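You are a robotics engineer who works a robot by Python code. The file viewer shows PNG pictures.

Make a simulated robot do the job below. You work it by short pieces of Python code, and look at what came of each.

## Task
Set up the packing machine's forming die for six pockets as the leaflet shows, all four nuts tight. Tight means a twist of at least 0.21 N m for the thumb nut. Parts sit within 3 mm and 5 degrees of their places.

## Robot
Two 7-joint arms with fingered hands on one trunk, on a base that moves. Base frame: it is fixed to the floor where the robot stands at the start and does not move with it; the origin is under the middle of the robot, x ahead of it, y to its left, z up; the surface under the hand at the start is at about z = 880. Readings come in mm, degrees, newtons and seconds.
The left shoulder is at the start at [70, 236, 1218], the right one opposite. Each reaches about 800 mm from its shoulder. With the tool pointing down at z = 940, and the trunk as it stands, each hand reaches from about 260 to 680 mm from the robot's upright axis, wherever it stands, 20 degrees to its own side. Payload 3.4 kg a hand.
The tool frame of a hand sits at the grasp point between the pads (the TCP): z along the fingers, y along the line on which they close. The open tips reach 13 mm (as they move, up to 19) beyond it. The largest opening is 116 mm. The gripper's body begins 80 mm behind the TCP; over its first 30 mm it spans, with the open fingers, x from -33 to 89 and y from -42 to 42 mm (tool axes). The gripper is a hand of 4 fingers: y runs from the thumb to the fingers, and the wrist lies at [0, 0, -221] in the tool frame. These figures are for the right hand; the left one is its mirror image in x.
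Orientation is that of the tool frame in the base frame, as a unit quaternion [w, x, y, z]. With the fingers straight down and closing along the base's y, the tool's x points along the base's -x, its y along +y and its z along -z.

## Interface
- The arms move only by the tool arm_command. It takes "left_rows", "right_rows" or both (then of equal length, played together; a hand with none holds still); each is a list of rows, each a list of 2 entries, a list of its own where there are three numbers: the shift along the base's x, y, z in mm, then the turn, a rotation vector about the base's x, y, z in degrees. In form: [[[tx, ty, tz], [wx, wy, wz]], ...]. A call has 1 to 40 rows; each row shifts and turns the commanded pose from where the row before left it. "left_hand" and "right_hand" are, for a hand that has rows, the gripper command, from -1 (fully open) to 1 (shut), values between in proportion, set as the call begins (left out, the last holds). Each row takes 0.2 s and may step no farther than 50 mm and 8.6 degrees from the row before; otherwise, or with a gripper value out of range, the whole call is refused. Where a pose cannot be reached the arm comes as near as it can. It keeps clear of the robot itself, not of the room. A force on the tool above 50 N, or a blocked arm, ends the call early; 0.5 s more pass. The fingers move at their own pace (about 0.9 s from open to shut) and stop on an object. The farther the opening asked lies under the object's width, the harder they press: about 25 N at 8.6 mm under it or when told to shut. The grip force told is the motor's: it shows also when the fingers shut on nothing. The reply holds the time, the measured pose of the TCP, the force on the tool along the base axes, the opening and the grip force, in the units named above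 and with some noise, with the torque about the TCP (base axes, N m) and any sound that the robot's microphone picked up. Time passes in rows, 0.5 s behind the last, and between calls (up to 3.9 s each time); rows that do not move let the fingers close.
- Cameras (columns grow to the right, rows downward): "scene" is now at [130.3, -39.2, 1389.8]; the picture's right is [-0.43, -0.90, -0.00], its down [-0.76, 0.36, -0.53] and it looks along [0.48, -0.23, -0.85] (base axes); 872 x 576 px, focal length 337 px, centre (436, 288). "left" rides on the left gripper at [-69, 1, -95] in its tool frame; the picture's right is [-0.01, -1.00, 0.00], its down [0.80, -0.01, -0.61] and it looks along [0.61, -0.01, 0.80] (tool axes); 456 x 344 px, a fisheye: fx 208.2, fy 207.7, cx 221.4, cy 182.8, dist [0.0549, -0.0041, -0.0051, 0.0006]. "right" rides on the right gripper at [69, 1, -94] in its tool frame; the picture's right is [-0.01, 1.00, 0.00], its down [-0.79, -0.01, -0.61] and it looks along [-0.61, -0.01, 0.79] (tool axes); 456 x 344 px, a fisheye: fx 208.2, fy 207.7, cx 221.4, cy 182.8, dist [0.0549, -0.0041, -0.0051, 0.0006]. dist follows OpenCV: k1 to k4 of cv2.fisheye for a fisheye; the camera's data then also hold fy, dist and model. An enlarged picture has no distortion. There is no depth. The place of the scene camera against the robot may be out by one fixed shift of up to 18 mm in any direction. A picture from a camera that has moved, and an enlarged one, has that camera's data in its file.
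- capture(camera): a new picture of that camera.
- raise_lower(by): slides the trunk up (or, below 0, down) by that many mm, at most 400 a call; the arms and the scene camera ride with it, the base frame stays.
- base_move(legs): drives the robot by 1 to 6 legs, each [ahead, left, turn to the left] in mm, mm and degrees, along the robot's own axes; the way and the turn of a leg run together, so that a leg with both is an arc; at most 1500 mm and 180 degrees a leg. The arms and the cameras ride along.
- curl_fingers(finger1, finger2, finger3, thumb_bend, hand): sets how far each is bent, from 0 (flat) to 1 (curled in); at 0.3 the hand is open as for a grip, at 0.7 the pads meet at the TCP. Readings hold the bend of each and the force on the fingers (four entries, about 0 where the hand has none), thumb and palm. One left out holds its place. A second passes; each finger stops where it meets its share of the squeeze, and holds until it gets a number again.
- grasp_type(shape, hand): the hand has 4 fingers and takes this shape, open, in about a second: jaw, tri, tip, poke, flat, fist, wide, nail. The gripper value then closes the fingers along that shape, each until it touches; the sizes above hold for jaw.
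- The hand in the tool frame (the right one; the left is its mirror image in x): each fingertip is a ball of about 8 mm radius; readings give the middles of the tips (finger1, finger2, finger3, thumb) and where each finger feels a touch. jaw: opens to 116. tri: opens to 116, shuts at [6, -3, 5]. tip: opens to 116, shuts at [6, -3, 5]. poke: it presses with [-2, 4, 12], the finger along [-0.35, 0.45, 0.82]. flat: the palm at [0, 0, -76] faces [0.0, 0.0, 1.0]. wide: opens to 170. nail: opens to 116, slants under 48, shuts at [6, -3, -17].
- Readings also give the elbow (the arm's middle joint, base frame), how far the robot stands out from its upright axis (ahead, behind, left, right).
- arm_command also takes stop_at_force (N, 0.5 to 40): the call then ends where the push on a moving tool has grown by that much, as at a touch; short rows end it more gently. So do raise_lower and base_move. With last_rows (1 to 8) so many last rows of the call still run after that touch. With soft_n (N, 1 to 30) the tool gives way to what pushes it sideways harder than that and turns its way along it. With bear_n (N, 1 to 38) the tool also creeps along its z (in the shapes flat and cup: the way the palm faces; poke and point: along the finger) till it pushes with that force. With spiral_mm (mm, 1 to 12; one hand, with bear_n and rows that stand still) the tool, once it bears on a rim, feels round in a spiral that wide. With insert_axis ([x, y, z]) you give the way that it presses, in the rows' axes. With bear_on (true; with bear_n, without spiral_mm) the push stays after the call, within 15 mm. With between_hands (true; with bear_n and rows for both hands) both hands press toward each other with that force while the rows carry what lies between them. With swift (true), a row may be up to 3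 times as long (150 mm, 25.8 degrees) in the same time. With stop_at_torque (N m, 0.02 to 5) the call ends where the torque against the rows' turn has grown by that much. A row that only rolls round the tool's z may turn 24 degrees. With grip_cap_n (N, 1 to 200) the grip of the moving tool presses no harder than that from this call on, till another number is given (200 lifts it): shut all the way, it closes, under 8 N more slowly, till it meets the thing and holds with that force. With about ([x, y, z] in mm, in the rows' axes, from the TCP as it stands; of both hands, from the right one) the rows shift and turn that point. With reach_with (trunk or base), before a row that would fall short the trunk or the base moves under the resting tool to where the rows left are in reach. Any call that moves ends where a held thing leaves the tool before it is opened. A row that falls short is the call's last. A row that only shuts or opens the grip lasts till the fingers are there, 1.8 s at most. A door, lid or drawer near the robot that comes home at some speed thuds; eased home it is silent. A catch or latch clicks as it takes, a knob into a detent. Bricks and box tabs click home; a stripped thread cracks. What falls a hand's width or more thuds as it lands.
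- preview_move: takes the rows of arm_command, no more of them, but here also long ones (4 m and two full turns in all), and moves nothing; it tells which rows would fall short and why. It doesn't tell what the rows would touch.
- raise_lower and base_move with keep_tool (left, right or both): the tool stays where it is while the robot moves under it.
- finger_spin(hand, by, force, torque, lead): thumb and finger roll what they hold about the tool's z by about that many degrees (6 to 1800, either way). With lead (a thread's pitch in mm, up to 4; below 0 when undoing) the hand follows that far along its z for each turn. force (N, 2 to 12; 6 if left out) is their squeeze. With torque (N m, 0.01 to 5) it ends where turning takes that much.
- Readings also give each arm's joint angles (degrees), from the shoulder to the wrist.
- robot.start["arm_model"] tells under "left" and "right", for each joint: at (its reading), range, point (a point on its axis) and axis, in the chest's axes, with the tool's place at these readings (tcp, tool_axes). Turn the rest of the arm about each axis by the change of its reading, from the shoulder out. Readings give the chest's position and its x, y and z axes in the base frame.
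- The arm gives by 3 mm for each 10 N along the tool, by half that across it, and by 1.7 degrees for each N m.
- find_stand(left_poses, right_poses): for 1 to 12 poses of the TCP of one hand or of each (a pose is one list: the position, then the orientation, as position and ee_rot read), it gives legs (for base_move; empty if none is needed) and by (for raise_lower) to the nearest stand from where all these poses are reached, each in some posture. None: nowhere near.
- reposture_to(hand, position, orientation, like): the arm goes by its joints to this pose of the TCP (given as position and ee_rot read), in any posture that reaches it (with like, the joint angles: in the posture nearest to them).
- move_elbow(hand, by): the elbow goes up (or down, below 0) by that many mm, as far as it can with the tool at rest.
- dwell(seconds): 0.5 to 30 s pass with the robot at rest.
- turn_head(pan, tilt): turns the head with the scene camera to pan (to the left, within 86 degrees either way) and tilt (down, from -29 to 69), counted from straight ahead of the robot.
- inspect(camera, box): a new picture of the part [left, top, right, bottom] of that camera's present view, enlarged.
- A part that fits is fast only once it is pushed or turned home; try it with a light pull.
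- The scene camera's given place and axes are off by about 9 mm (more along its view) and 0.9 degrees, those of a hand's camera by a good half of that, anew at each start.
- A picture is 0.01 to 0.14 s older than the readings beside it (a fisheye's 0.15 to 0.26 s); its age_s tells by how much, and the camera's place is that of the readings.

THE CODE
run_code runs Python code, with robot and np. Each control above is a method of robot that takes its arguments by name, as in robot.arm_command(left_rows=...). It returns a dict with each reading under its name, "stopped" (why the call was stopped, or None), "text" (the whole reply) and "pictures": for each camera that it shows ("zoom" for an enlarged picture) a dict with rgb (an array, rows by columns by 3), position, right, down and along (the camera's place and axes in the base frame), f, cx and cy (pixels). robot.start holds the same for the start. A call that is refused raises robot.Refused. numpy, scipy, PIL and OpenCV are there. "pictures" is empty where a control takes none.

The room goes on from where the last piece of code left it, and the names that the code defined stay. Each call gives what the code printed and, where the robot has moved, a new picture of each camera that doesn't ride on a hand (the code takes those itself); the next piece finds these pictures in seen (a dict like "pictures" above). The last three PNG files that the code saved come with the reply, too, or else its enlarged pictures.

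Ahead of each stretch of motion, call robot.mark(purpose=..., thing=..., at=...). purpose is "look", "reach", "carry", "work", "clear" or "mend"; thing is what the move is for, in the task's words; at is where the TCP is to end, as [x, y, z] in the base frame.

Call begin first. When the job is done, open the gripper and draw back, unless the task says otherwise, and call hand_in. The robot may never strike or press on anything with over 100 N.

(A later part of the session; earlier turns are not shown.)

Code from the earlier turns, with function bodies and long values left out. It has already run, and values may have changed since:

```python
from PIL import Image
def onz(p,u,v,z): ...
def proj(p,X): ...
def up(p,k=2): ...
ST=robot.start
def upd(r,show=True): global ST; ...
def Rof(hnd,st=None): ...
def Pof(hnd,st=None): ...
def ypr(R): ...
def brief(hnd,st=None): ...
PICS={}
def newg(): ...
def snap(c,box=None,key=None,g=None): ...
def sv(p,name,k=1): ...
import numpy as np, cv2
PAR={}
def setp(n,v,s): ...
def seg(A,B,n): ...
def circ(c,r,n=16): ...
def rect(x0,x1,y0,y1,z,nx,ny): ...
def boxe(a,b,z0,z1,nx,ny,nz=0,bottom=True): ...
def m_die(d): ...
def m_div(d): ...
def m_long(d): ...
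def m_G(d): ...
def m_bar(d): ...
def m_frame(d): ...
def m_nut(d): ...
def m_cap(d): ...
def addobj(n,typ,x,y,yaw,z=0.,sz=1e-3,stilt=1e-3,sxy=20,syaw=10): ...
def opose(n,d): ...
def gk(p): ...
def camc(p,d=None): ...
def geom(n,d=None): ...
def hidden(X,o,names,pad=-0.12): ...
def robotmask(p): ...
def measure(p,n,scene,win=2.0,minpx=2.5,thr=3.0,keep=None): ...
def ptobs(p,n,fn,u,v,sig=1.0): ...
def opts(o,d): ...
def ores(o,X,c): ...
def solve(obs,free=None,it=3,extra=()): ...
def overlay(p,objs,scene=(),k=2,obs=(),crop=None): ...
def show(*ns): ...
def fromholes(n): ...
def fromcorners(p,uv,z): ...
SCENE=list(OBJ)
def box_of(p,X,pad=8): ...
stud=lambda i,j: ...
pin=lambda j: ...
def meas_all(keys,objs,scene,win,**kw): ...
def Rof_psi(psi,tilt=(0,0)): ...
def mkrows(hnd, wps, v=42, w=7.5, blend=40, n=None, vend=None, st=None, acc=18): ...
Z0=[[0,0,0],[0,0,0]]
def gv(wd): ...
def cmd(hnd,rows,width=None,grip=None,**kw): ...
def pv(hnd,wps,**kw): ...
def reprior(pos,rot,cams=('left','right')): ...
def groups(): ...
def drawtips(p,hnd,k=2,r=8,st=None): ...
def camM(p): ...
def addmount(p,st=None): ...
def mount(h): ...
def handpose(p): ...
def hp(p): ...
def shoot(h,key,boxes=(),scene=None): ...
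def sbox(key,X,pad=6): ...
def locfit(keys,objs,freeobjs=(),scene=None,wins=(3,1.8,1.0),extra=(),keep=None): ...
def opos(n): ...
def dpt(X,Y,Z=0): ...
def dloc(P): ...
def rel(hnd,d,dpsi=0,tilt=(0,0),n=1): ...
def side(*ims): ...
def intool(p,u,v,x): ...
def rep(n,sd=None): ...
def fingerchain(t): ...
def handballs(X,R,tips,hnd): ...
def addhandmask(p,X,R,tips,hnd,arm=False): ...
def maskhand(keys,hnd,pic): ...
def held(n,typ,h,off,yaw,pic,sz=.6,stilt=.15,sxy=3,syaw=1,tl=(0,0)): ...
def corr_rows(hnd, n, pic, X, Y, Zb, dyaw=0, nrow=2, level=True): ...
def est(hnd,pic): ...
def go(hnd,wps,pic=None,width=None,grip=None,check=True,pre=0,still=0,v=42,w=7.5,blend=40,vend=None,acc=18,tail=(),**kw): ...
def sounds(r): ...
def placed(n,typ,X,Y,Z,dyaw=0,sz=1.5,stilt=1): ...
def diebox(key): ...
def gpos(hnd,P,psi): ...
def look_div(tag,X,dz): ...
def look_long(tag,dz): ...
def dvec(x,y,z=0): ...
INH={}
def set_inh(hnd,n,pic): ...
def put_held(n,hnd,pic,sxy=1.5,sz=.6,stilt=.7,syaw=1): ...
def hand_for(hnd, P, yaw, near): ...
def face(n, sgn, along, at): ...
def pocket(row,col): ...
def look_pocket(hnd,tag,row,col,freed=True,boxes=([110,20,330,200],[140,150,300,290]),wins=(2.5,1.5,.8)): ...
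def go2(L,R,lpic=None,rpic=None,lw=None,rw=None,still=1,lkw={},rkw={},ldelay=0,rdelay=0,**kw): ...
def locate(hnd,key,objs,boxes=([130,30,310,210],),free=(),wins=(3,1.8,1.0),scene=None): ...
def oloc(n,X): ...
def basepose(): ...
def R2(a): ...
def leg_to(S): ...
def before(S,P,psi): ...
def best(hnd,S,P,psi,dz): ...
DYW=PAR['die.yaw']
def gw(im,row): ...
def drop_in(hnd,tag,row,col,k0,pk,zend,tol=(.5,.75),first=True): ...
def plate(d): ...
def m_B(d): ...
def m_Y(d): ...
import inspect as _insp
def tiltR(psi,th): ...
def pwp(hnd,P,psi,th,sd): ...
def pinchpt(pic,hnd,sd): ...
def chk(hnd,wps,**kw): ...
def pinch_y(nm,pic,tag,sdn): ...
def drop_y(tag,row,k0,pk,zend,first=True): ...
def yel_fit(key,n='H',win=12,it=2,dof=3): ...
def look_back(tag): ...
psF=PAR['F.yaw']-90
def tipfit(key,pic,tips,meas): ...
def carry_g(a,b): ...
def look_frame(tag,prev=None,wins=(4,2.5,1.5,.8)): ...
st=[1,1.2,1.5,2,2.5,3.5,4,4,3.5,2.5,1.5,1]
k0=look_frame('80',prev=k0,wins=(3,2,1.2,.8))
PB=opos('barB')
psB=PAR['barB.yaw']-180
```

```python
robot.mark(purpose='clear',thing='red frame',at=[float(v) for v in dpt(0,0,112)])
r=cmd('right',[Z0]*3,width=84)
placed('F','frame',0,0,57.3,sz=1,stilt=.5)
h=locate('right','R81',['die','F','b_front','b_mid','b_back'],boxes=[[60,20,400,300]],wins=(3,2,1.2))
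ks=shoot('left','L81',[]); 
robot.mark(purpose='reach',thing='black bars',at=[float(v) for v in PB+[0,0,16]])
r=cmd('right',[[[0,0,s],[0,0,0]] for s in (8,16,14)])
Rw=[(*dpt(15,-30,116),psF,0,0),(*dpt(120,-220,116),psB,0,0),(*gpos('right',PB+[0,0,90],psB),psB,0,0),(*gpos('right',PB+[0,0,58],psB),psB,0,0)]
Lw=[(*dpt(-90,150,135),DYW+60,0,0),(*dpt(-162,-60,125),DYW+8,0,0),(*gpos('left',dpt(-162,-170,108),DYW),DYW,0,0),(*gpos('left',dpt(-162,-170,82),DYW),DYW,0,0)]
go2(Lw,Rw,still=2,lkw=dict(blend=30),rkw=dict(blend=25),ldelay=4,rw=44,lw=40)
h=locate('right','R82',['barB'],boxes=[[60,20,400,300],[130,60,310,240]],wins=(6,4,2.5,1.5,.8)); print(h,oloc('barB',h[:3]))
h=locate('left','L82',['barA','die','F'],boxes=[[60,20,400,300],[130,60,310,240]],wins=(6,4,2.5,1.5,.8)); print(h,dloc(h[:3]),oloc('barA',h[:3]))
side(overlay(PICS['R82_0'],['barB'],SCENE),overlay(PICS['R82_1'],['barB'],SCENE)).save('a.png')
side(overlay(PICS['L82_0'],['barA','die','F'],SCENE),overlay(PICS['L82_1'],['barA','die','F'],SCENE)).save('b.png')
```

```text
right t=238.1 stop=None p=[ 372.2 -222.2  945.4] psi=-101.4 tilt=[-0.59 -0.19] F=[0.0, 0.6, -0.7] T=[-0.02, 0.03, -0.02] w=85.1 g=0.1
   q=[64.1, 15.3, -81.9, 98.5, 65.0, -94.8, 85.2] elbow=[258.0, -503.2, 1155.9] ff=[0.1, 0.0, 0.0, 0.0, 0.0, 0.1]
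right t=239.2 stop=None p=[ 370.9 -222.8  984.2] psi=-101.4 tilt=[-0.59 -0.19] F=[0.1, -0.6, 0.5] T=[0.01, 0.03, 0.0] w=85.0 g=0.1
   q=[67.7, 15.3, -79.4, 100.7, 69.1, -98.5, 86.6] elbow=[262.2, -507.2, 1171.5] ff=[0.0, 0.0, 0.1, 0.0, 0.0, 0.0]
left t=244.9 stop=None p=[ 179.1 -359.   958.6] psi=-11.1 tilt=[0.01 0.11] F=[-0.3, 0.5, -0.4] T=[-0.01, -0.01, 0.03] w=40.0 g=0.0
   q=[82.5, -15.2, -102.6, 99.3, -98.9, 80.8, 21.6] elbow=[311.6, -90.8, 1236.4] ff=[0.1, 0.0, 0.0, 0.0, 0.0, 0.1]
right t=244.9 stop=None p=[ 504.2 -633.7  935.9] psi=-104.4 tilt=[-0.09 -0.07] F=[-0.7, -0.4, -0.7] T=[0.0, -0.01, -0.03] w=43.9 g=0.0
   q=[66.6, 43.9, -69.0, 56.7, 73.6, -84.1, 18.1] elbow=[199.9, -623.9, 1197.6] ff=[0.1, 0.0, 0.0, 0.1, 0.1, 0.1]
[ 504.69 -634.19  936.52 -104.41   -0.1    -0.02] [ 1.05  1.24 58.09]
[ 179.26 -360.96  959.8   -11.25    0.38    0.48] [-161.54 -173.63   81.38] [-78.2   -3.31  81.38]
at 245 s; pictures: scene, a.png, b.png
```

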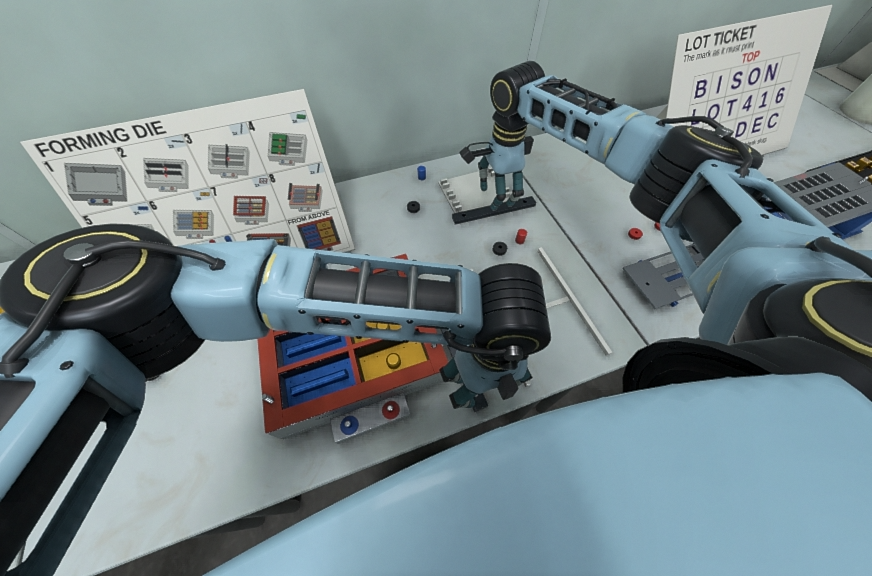

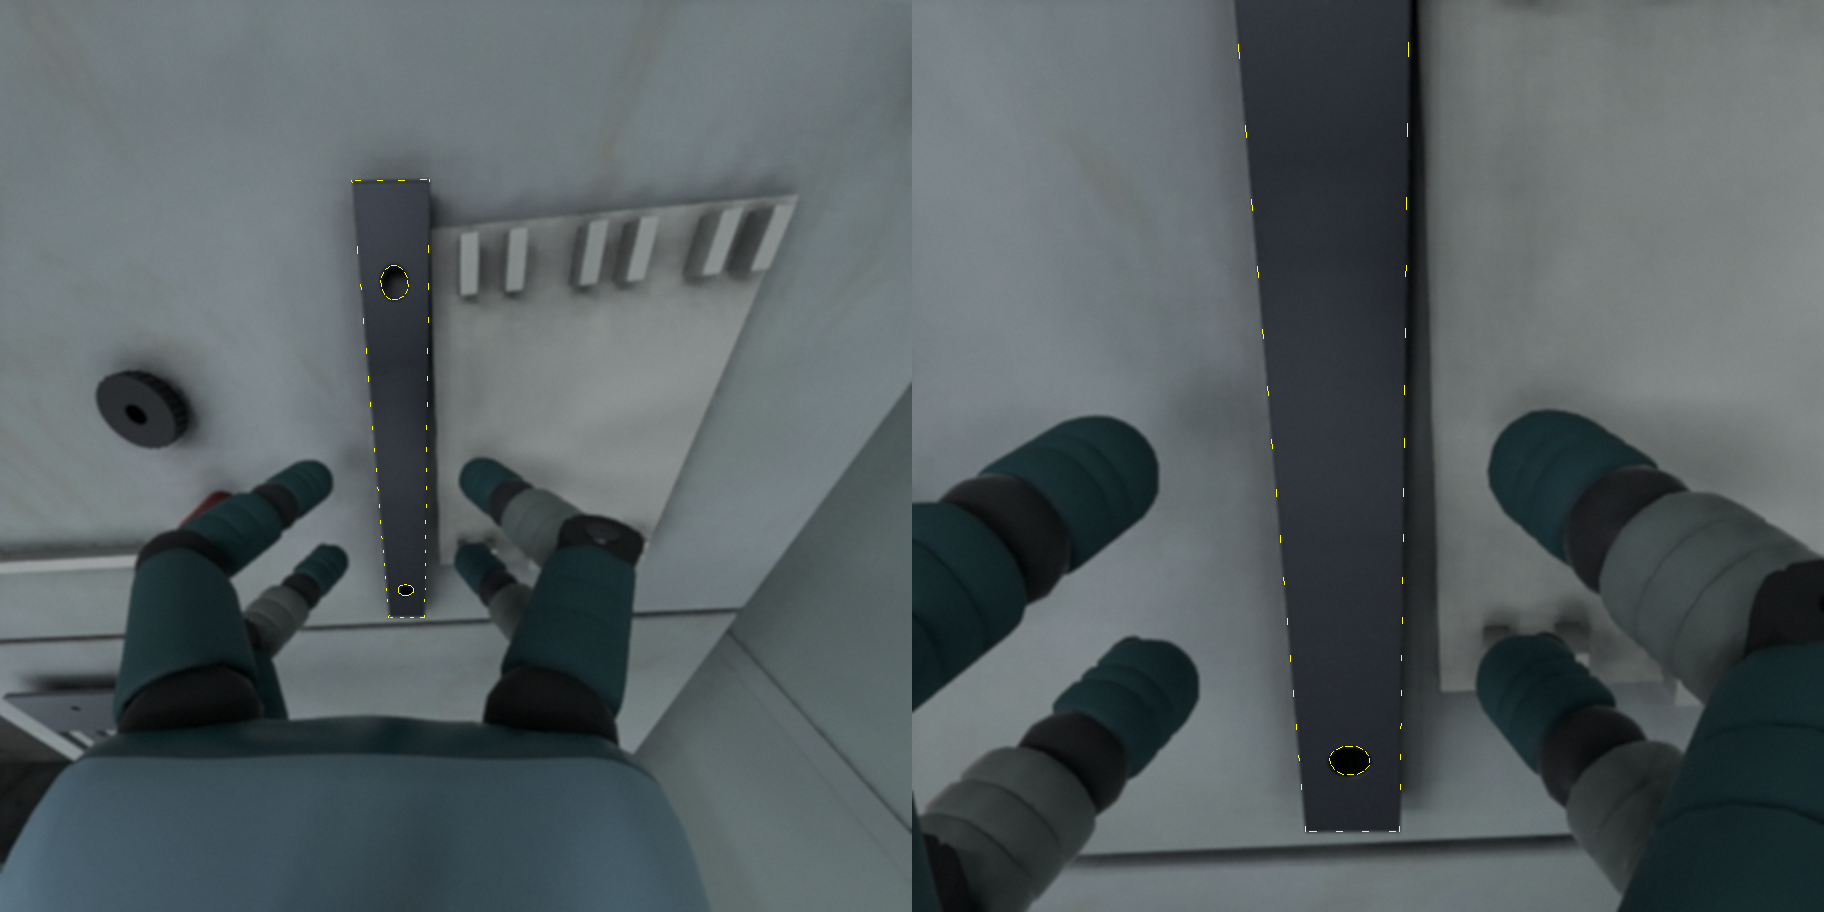

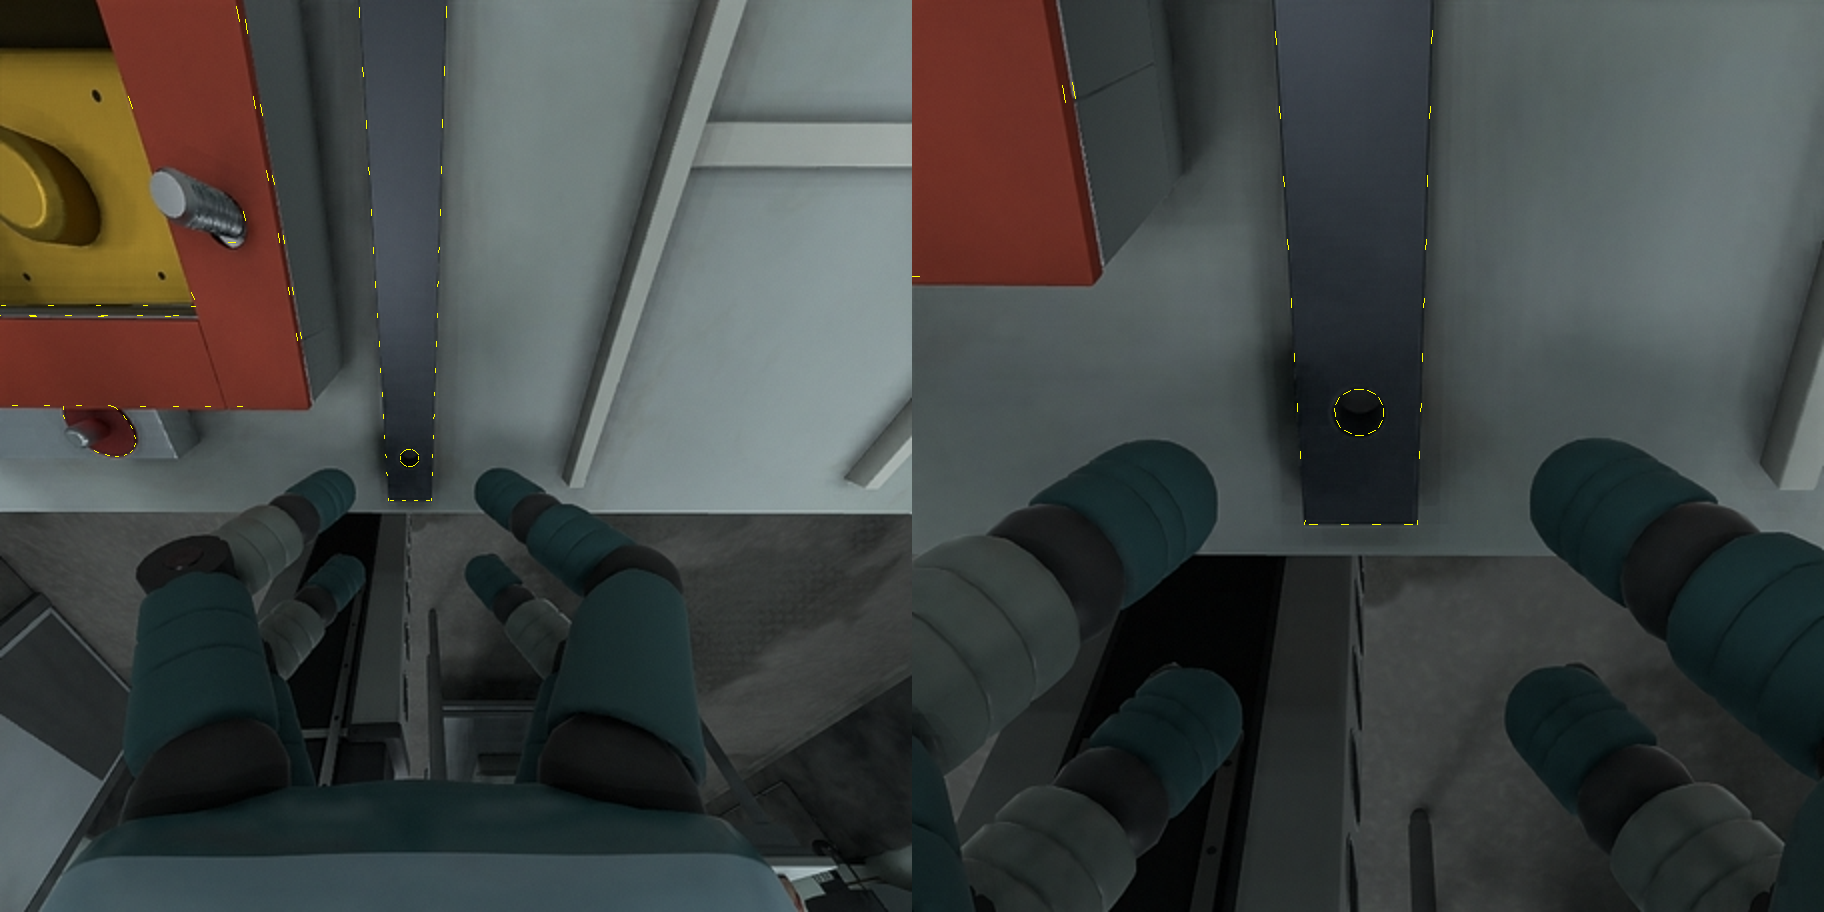

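```python
p1=snap('right',[215,55,375,125],'R82_a'); p2=snap('scene',[432,160,532,228],'S82_a'); p3=snap('scene',[435,185,485,225],'S82_b')
up(p1,3).save('a.png'); sv(p2,'b.png',1); sv(p3,'c.png',1); print(p1['rgb'].shape,p1['g'],PICS['R82']['g'])
```

```text
(456, 456, 3) ('right', (np.float64(523.3), np.float64(-567.5), np.float64(1031.3))) ('right', (np.float64(523.3), np.float64(-567.5), np.float64(1031.3)))
at 245 s; pictures: a.png, b.png, c.png
```

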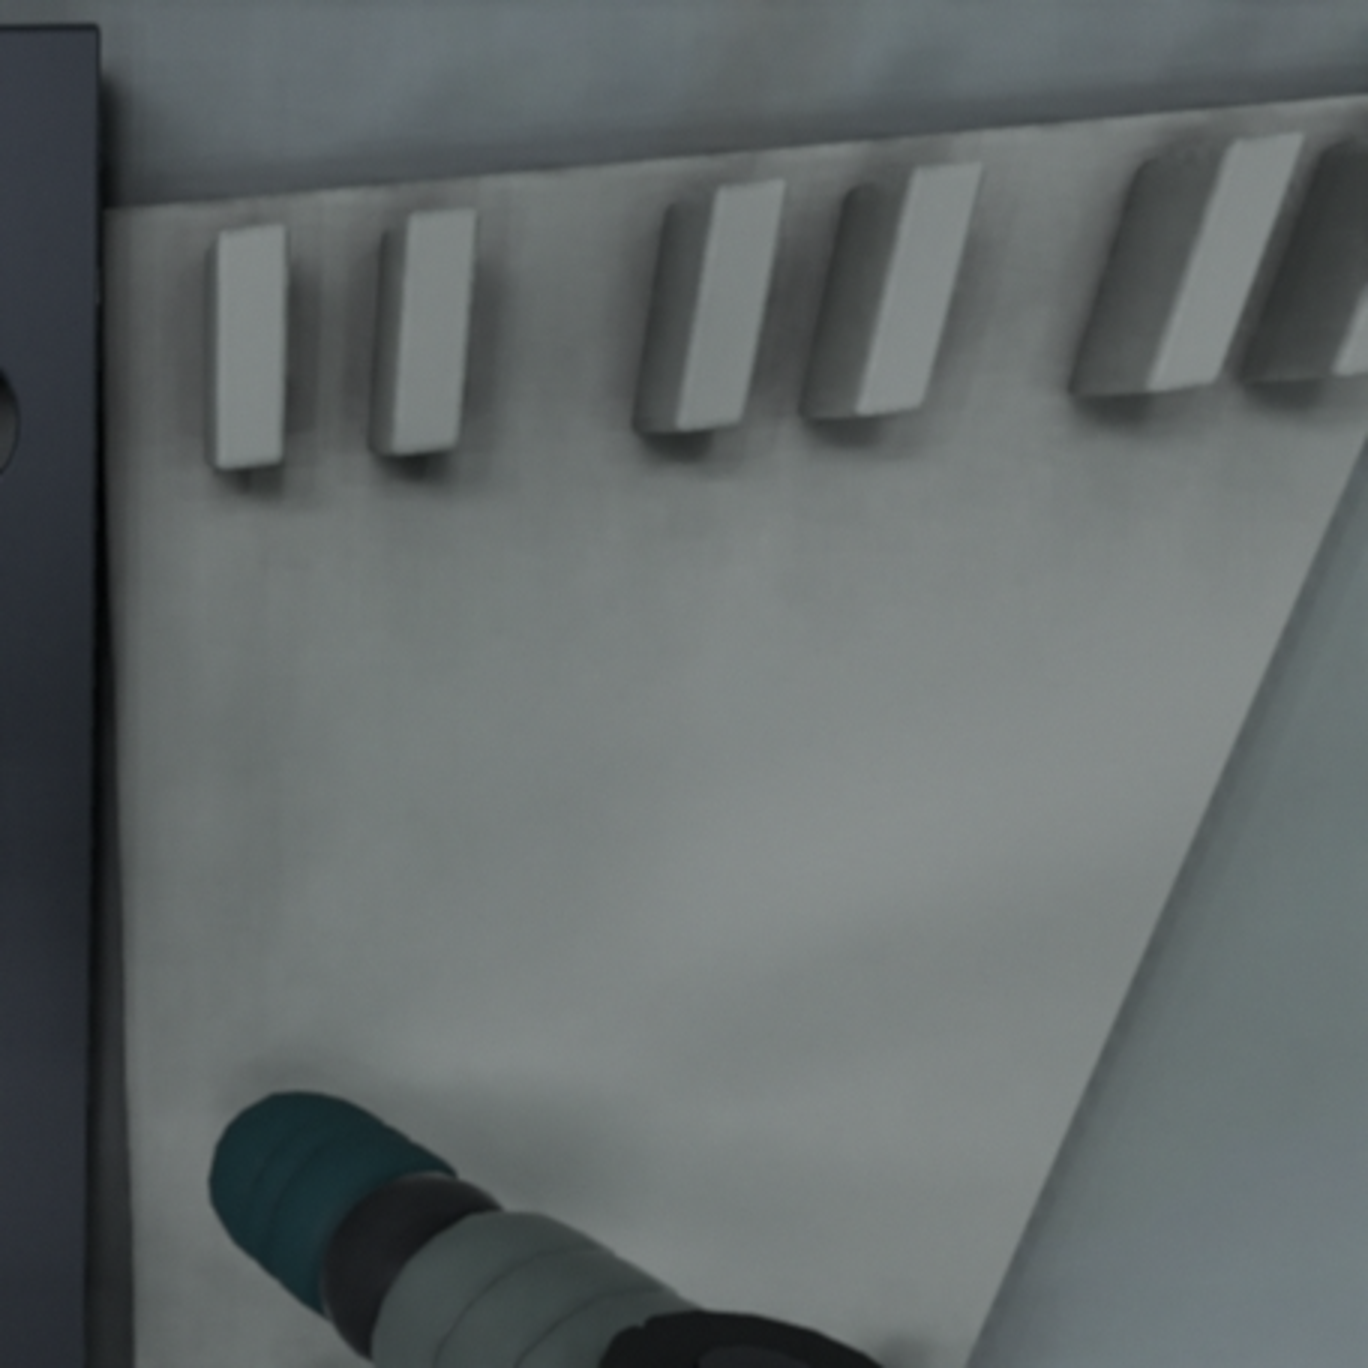

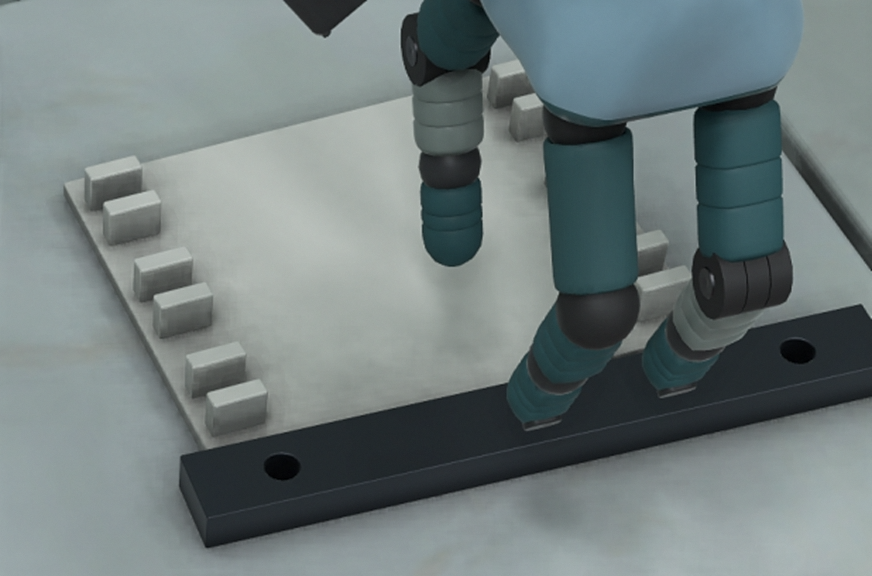

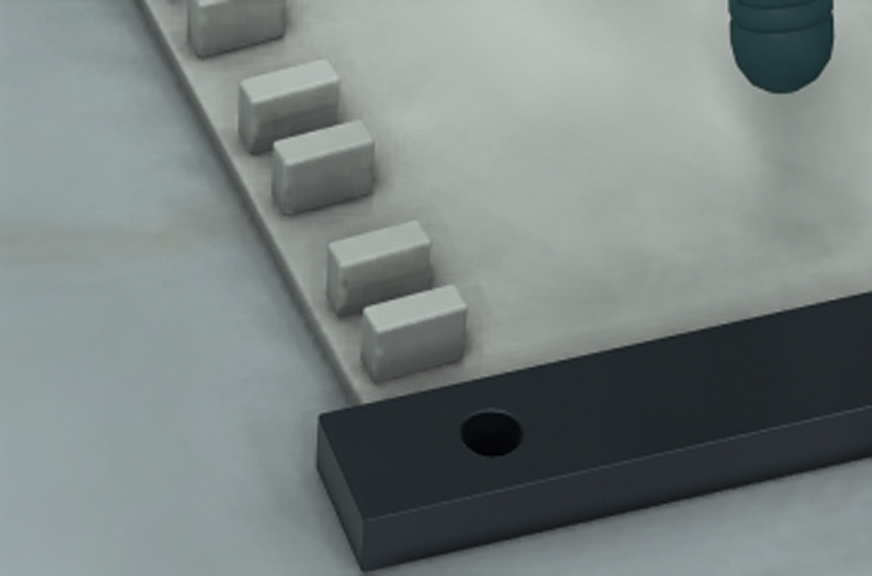

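```python
p=PICS['S82_b']; c=camc(p); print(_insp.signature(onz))
def vert(c,top,bot,z):
    P=np.array(onz(c,top[0],top[1],z)); hs=np.arange(0,20,.05); uv=np.array(proj(c,P-np.outer(hs,[0,0,1]))); uv=uv if uv.shape[-1]==2 else uv.T
    i=np.argmin(np.linalg.norm(uv-np.array(bot),axis=1)); return P,hs[i],uv[i]
T0=PAR['table']
print(vert(c,(363,519),(361,572),T0+10.6)); print(vert(c,(319,416),(318,467),T0+10.6))
p=PICS['S82_a']; c=camc(p); print(vert(c,(66,185),(65,197),T0+4))
im=up(PICS['S82_a'],1).crop((40,150,160,250)).resize((960,800),Image.BICUBIC); im2=up(PICS['S82_b'],1).crop((290,330,450,576)).resize((640,984),Image.BICUBIC); side(im,im2).save('a.png')
c=camc(PICS['R82_1'])
for u,v in ((1428,200),(1433,400),(1437,550),(1441,688)): print(oloc('barB',np.array(onz(c,(u-912)/2,v/2,T0+3))))
```

```text
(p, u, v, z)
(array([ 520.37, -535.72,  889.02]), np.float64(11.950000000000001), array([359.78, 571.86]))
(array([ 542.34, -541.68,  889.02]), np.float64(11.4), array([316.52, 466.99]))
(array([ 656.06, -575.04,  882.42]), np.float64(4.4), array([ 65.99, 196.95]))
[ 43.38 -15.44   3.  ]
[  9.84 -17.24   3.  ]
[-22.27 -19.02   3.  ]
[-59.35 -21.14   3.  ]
at 245 s; pictures: a.png
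```

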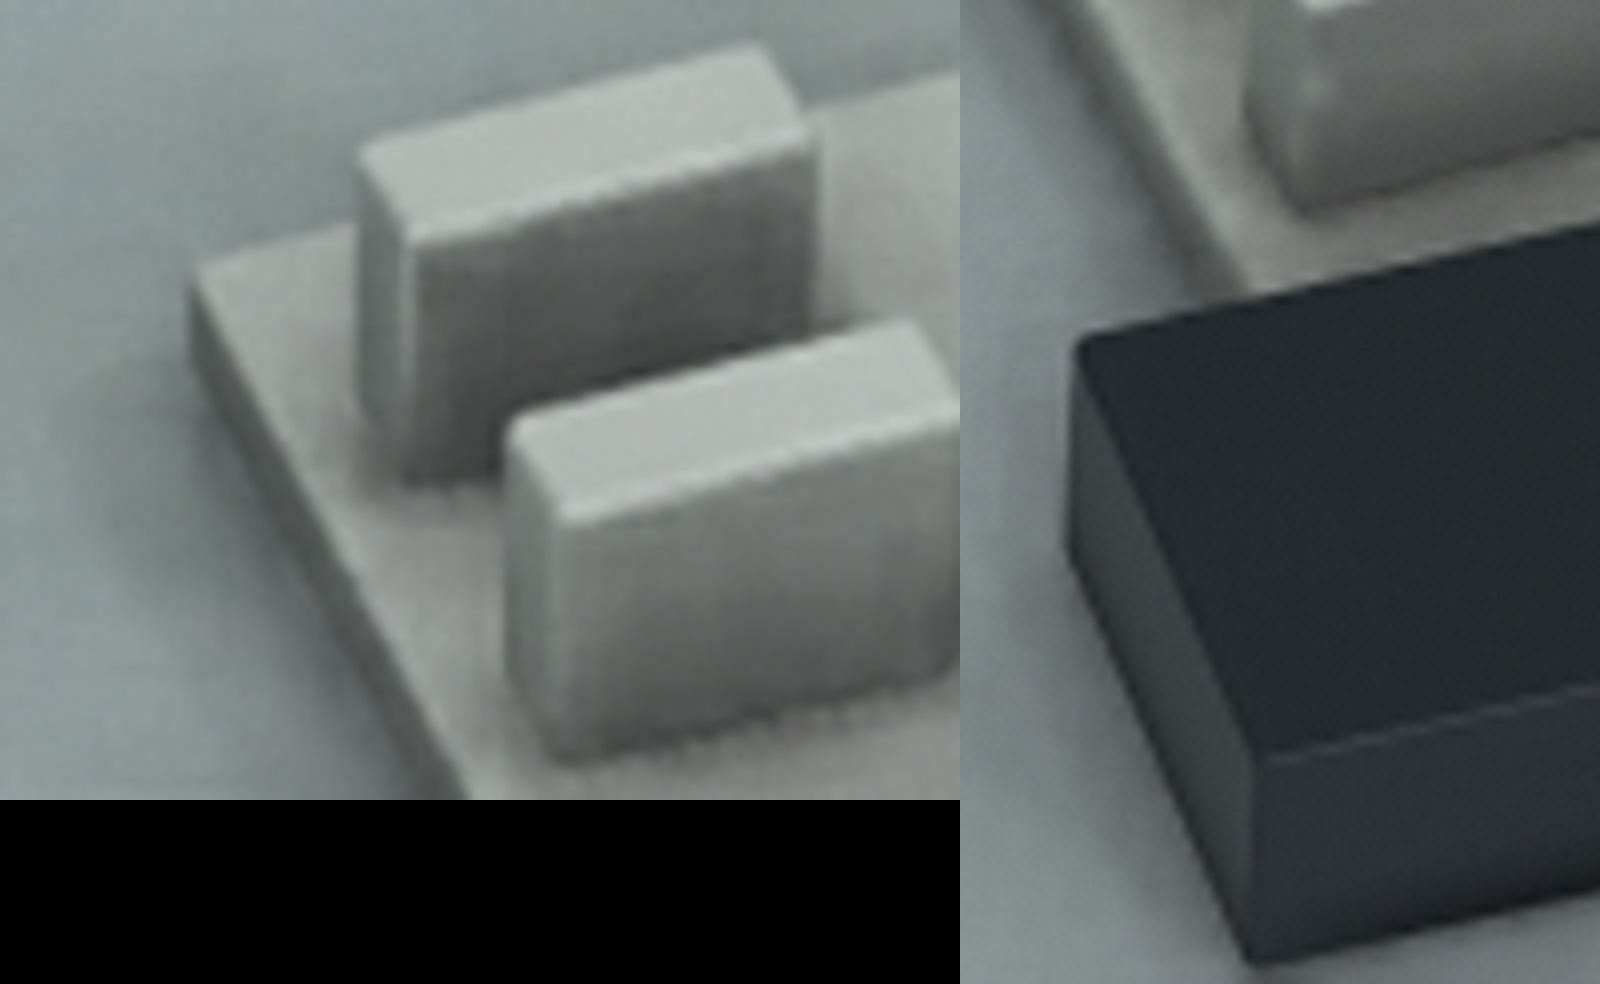

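```python
def ovec(n,v): 
    R,t=opose(n,PAR.get); return R@np.array(v,float)
def opt(n,v): return opos(n)+ovec(n,v)
TRb=gpos('right',opt('barB',[0,2,24]),psB); TLb=gpos('left',opt('barA',[-77,0,20]),PAR['barA.yaw'])
go2([(*(TLb+[0,0,30]),PAR['barA.yaw'],0,0),(*TLb,PAR['barA.yaw'],0,0)],[(*TRb,psB,0,0)],lpic='L82',rpic='R82',still=2,lkw=dict(v=18,blend=10,acc=9),rkw=dict(v=12),rw=36,lw=36)
def loc2(hnd,key,objs,prev,boxes=([60,20,400,300],[130,60,310,240]),wins=(4,2.5,1.5,.8),free=()):
    ks=shoot(hnd,key,boxes); 
    if prev: carry_g(prev,key)
    maskhand(ks,hnd,key); O,sd=locfit(ks,objs,wins=wins,scene=SCENE)
    if free: O,sd=locfit(ks,objs,free,wins=(1.5,.8),scene=SCENE)
    return hp(PICS[key])
h=loc2('right','R83',['barB','nutR'],'R82'); print(h,oloc('barB',h[:3]))
h=loc2('left','L83',['barA','die'],'L82'); print(h,dloc(h[:3]),oloc('barA',h[:3]))
side(overlay(PICS['R83_0'],['barB','nutR'],SCENE),overlay(PICS['L83_0'],['barA','die'],SCENE)).save('a.png')
```

```text
left t=246.3 stop=None p=[ 181.1 -357.7  899.3] psi=-11.3 tilt=[-0.28 -0.55] F=[-0.5, -0.4, -0.7] T=[0.0, 0.0, -0.03] w=36.2 g=0.1
   q=[78.3, -16.1, -109.8, 95.7, -104.0, 75.2, 21.3] elbow=[308.4, -94.3, 1206.6] ff=[0.0, 0.1, 0.1, 0.0, 0.0, 0.1]
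right t=246.3 stop=None p=[ 502.4 -634.4  901.2] psi=-105.0 tilt=[-0.09 -0.07] F=[0.4, 0.5, -0.4] T=[0.01, 0.0, 0.03] w=35.3 g=0.1
   q=[64.1, 42.7, -69.2, 54.5, 73.1, -81.1, 17.7] elbow=[198.1, -619.9, 1179.7] ff=[0.0, 0.1, 0.0, 0.0, 0.0, 0.1]
[ 501.87 -634.01  901.72 -104.85   -0.02   -0.07] [ 0.51  4.02 23.29]
[ 181.35 -358.81  899.12  -11.35    0.07   -0.41] [-159.92 -171.11   20.69] [-76.56  -0.79  20.69]
at 246 s; pictures: scene, a.png
```

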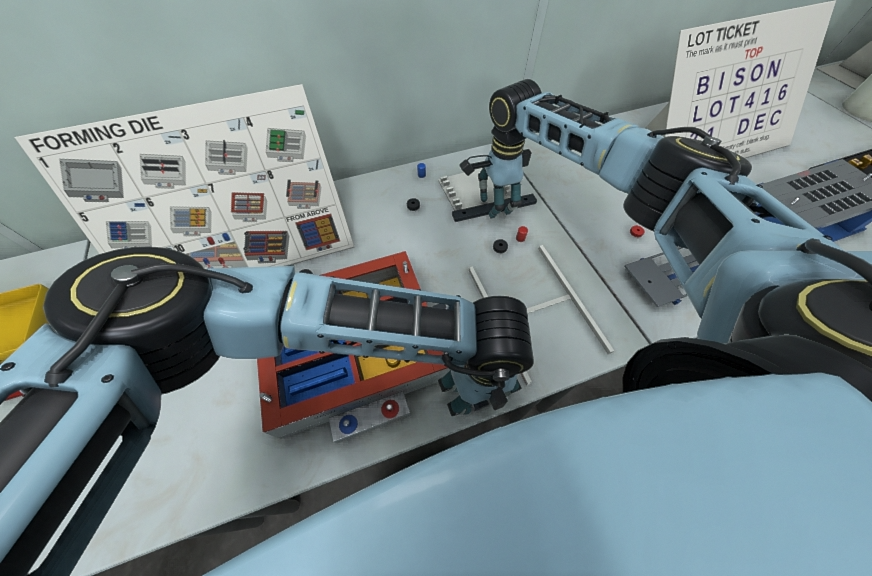

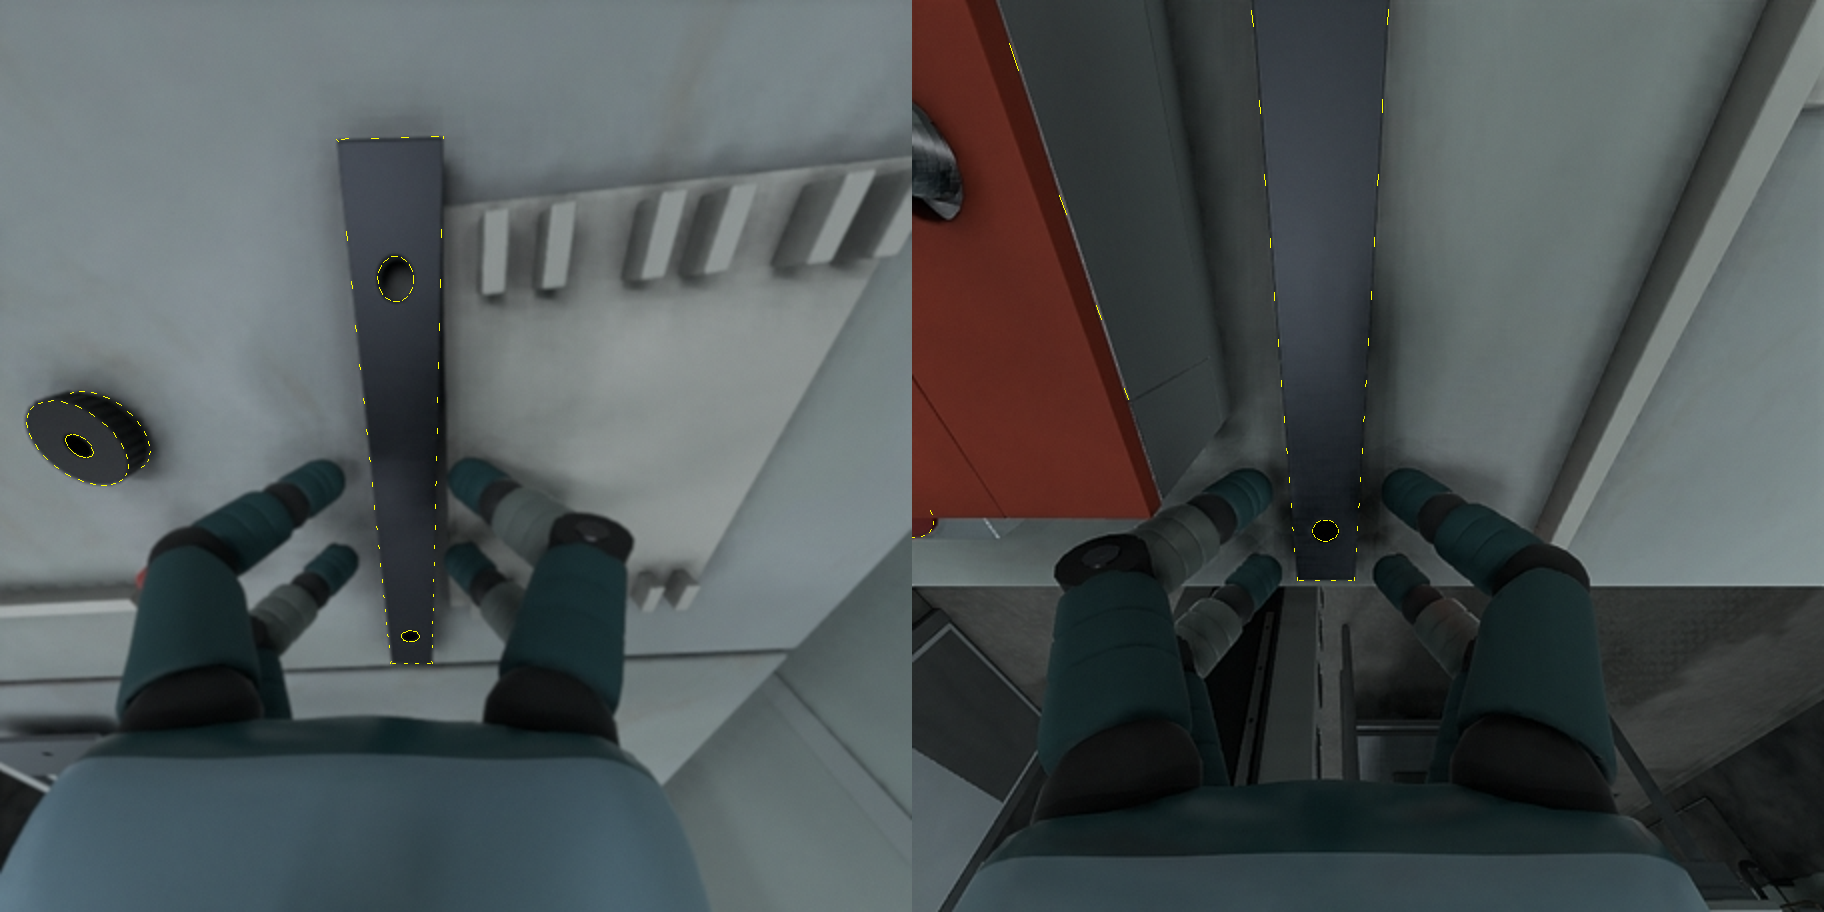

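```python
def both(L,R,lw=None,rw=None,**kw):
    n=max(len(L),len(R)); L=L+[Z0]*(n-len(L)); R=R+[Z0]*(n-len(R))
    if lw is not None: kw['left_hand']=gv(lw)
    if rw is not None: kw['right_hand']=gv(rw)
    r=upd(robot.arm_command(left_rows=L,right_rows=R,**kw)); brief('left'); brief('right'); sounds(r); return r
dn=lambda *s:[[[0,0,-x],[0,0,0]] for x in s]
r=both(dn(2.2,1.5,1.0),dn(1.6,1.1,.6),stop_at_force=4)
robot.mark(purpose='work',thing='black bar (draw it off the rack)',at=[float(v) for v in Pof('right')+ovec('barB',[0,12,0])])
r=both([Z0]*4,rel('right',ovec('barB',[0,12,0]),0,n=4),lw=4,rw=26,grip_cap_n=24)
print(r['left_fingertips'],r['left_finger forces'],r['right_fingertips'],r['right_finger forces'])
ks=shoot('right','R84',[[60,20,400,300],[130,60,310,240]]); ks=shoot('left','L84',[[60,20,400,300],[130,60,310,240]])
side(up(PICS['R84_1'],2),up(PICS['L84_1'],2)).save('a.png')
```

```text
left t=247.3 stop=None p=[ 181.7 -357.1  894.5] psi=-11.3 tilt=[-0.28 -0.55] F=[0.5, -0.2, 0.1] T=[0.01, -0.01, 0.02] w=36.2 g=0.1
   q=[77.9, -16.3, -110.3, 95.3, -104.4, 74.8, 21.3] elbow=[306.9, -91.6, 1202.2] ff=[0.1, 0.4, 0.0, 0.0, 0.1, 0.0]
right t=247.3 stop=None p=[ 501.6 -635.8  898.1] psi=-105.0 tilt=[-0.02 -0.16] F=[0.0, 0.8, 0.5] T=[0.0, 0.01, 0.01] w=35.3 g=0.0
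   q=[63.9, 42.4, -69.1, 53.8, 73.1, -80.7, 17.3] elbow=[199.4, -618.0, 1179.7] ff=[0.0, 0.0, 0.0, 0.0, 0.0, 0.0]
left t=249.4 stop=None p=[ 179.  -357.7  894.7] psi=-11.1 tilt=[-0.28 -0.55] F=[-0.4, 0.2, 0.7] T=[0.02, 0.03, 0.02] w=20.7 g=23.8
   q=[77.9, -16.3, -110.3, 95.4, -104.4, 74.8, 21.5] elbow=[308.8, -92.9, 1204.6] ff=[22.0, 22.3, 21.6, 0.0, 22.7, 0.1]
right t=249.4 stop=None p=[ 490.5 -630.2  897.6] psi=-105.0 tilt=[-0.02 -0.16] F=[0.5, 0.2, -0.8] T=[-0.02, 0.01, 0.01] w=25.1 g=0.0
   q=[62.2, 45.6, -68.9, 59.9, 73.1, -80.7, 20.2] elbow=[189.2, -626.2, 1179.7] ff=[0.0, 0.1, 0.0, 0.1, 0.0, 0.1]
[[-19.1, 17.0, 4.6], [18.8, 16.5, 4.2], [18.6, -16.6, 4.7], [-18.5, -17.0, 4.2]] [22.0, 22.3, 21.6, 0.0, 22.7, 0.1] [[18.5, 20.8, 3.9], [-18.9, 20.4, 4.4], [-19.2, -21.2, 5.2], [18.8, -21.1, 5.1]] [0.0, 0.1, 0.0, 0.1, 0.0, 0.1]
at 249 s; pictures: scene, a.png
```

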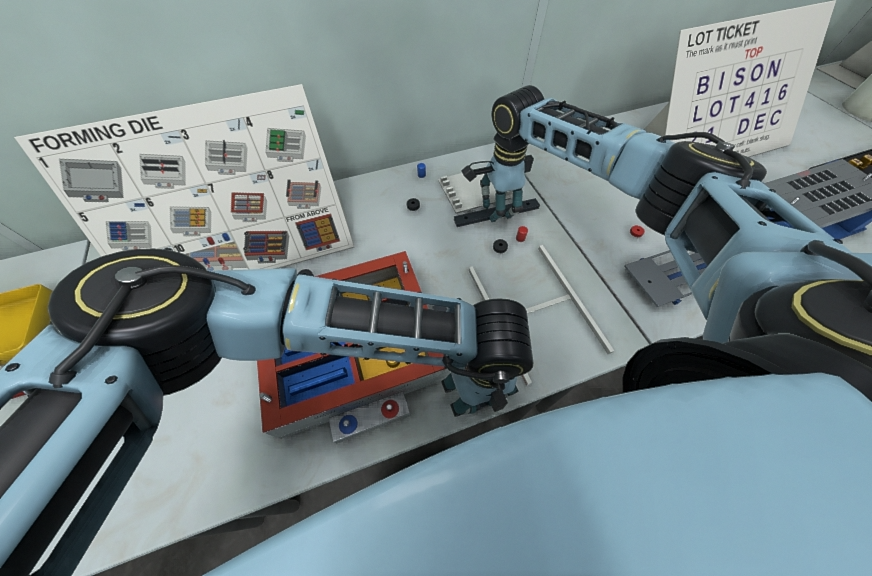

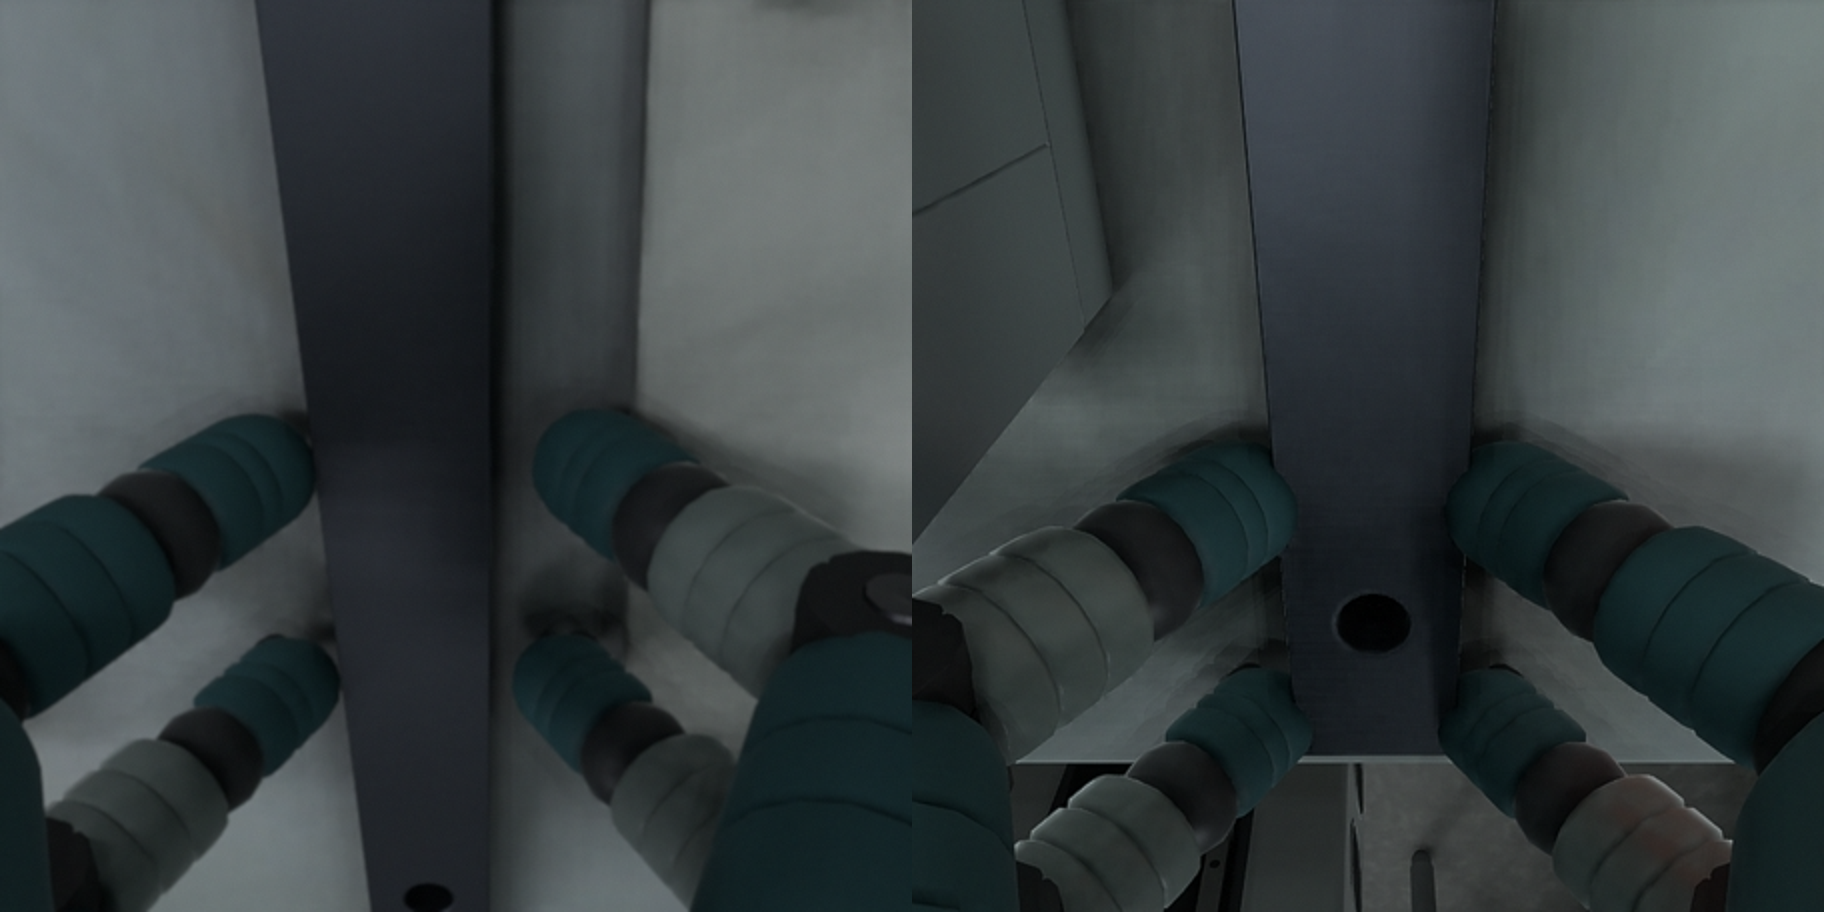

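```python
robot.mark(purpose='reach',thing='black bar',at=[float(v) for v in Pof('right')-[0,0,4]])
r=cmd('right',[[(ovec('barB',[0,1,0])+[0,0,-1.8]).tolist(),[0,0,0]]]+dn(1.2,.7),stop_at_force=4)
r=cmd('right',[Z0]*3,width=4,grip_cap_n=24); print(r['right_fingertips'],r['right_finger forces'])
# measure both bars in their hands
ks=shoot('right','R85',[[60,20,400,300],[130,60,310,240]]); carry_g('R83','R85'); maskhand(ks,'right','R85')
X,Rh=handpose(PICS['R85']); Pm=X+Rh.apply([0,1.8,0]); e=oloc('barB',Pm); P=opt('barB',[0,e[1],0]); addobj('barB','bar',P[0],P[1],hp(PICS['R85'])[3]+180,z=0,sz=.3,stilt=.3,sxy=5,syaw=3)
O,sd=locfit(ks,['barB','nutR'],['barB'],wins=(4,2.5,1.5,.8),scene=SCENE); rep('barB',sd); set_inh('right','barB','R85'); print(INH['right'][2],INH['right'][1].as_rotvec(degrees=True))
ks=shoot('left','L85',[[60,20,400,300],[130,60,310,240]]); carry_g('L83','L85'); maskhand(ks,'left','L85')
P=opos('barA'); addobj('barA','bar',P[0],P[1],PAR['barA.yaw'],z=0,sz=.3,stilt=.3,sxy=2,syaw=1)
O,sd=locfit(ks,['barA','die'],['barA'],wins=(4,2.5,1.5,.8),scene=SCENE); rep('barA',sd); set_inh('left','barA','L85'); print(INH['left'][2],INH['left'][1].as_rotvec(degrees=True))
side(overlay(PICS['R85_0'],['barB','nutR'],SCENE),overlay(PICS['L85_0'],['barA','die'],SCENE)).save('a.png')
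```

```text
right t=250.3 stop=None p=[ 488.8 -632.8  894.8] psi=-105.0 tilt=[-0.02 -0.16] F=[-0.2, -0.1, -0.5] T=[0.0, 0.01, 0.02] w=25.6 g=0.2
   q=[61.9, 45.6, -68.9, 59.8, 73.0, -80.4, 20.1] elbow=[184.9, -630.7, 1175.6] ff=[0.0, 0.0, 0.1, 0.1, 0.0, 0.0]
right t=251.4 stop=None p=[ 490.7 -632.   894.1] psi=-105.0 tilt=[-0.09 -0.07] F=[0.0, -0.6, -0.9] T=[-0.03, -0.04, -0.02] w=20.3 g=24.3
   q=[61.8, 45.6, -68.9, 59.8, 73.0, -80.3, 20.1] elbow=[186.1, -628.9, 1174.8] ff=[21.8, 21.6, 20.6, 0.0, 22.7, 0.0]
[[18.6, 18.0, 3.6], [-19.2, 18.5, 3.8], [-19.7, -15.5, 4.8], [19.4, -15.1, 4.4]] [21.8, 21.6, 20.6, 0.0, 22.7, 0.0]
barB in die [ 198.88 -377.25    0.14] dyaw 85.89 rx -0.18 ry 0.07 sd [np.float64(0.4), np.float64(0.28), np.float64(0.27), np.float64(0.15), np.float64(0.21), np.float64(0.29)]
[ 0.63  2.73 15.17] [-179.9    -1.12   -0.52]
barA in die [ -84.13 -170.68    0.05] dyaw 0.54 rx 0.02 ry 0.05 sd [np.float64(0.47), np.float64(0.31), np.float64(0.28), np.float64(0.17), np.float64(0.3), np.float64(0.23)]
[-76.3    0.83  17.07] [  -0.58 -179.44    0.  ]
at 251 s; pictures: scene, a.png
```

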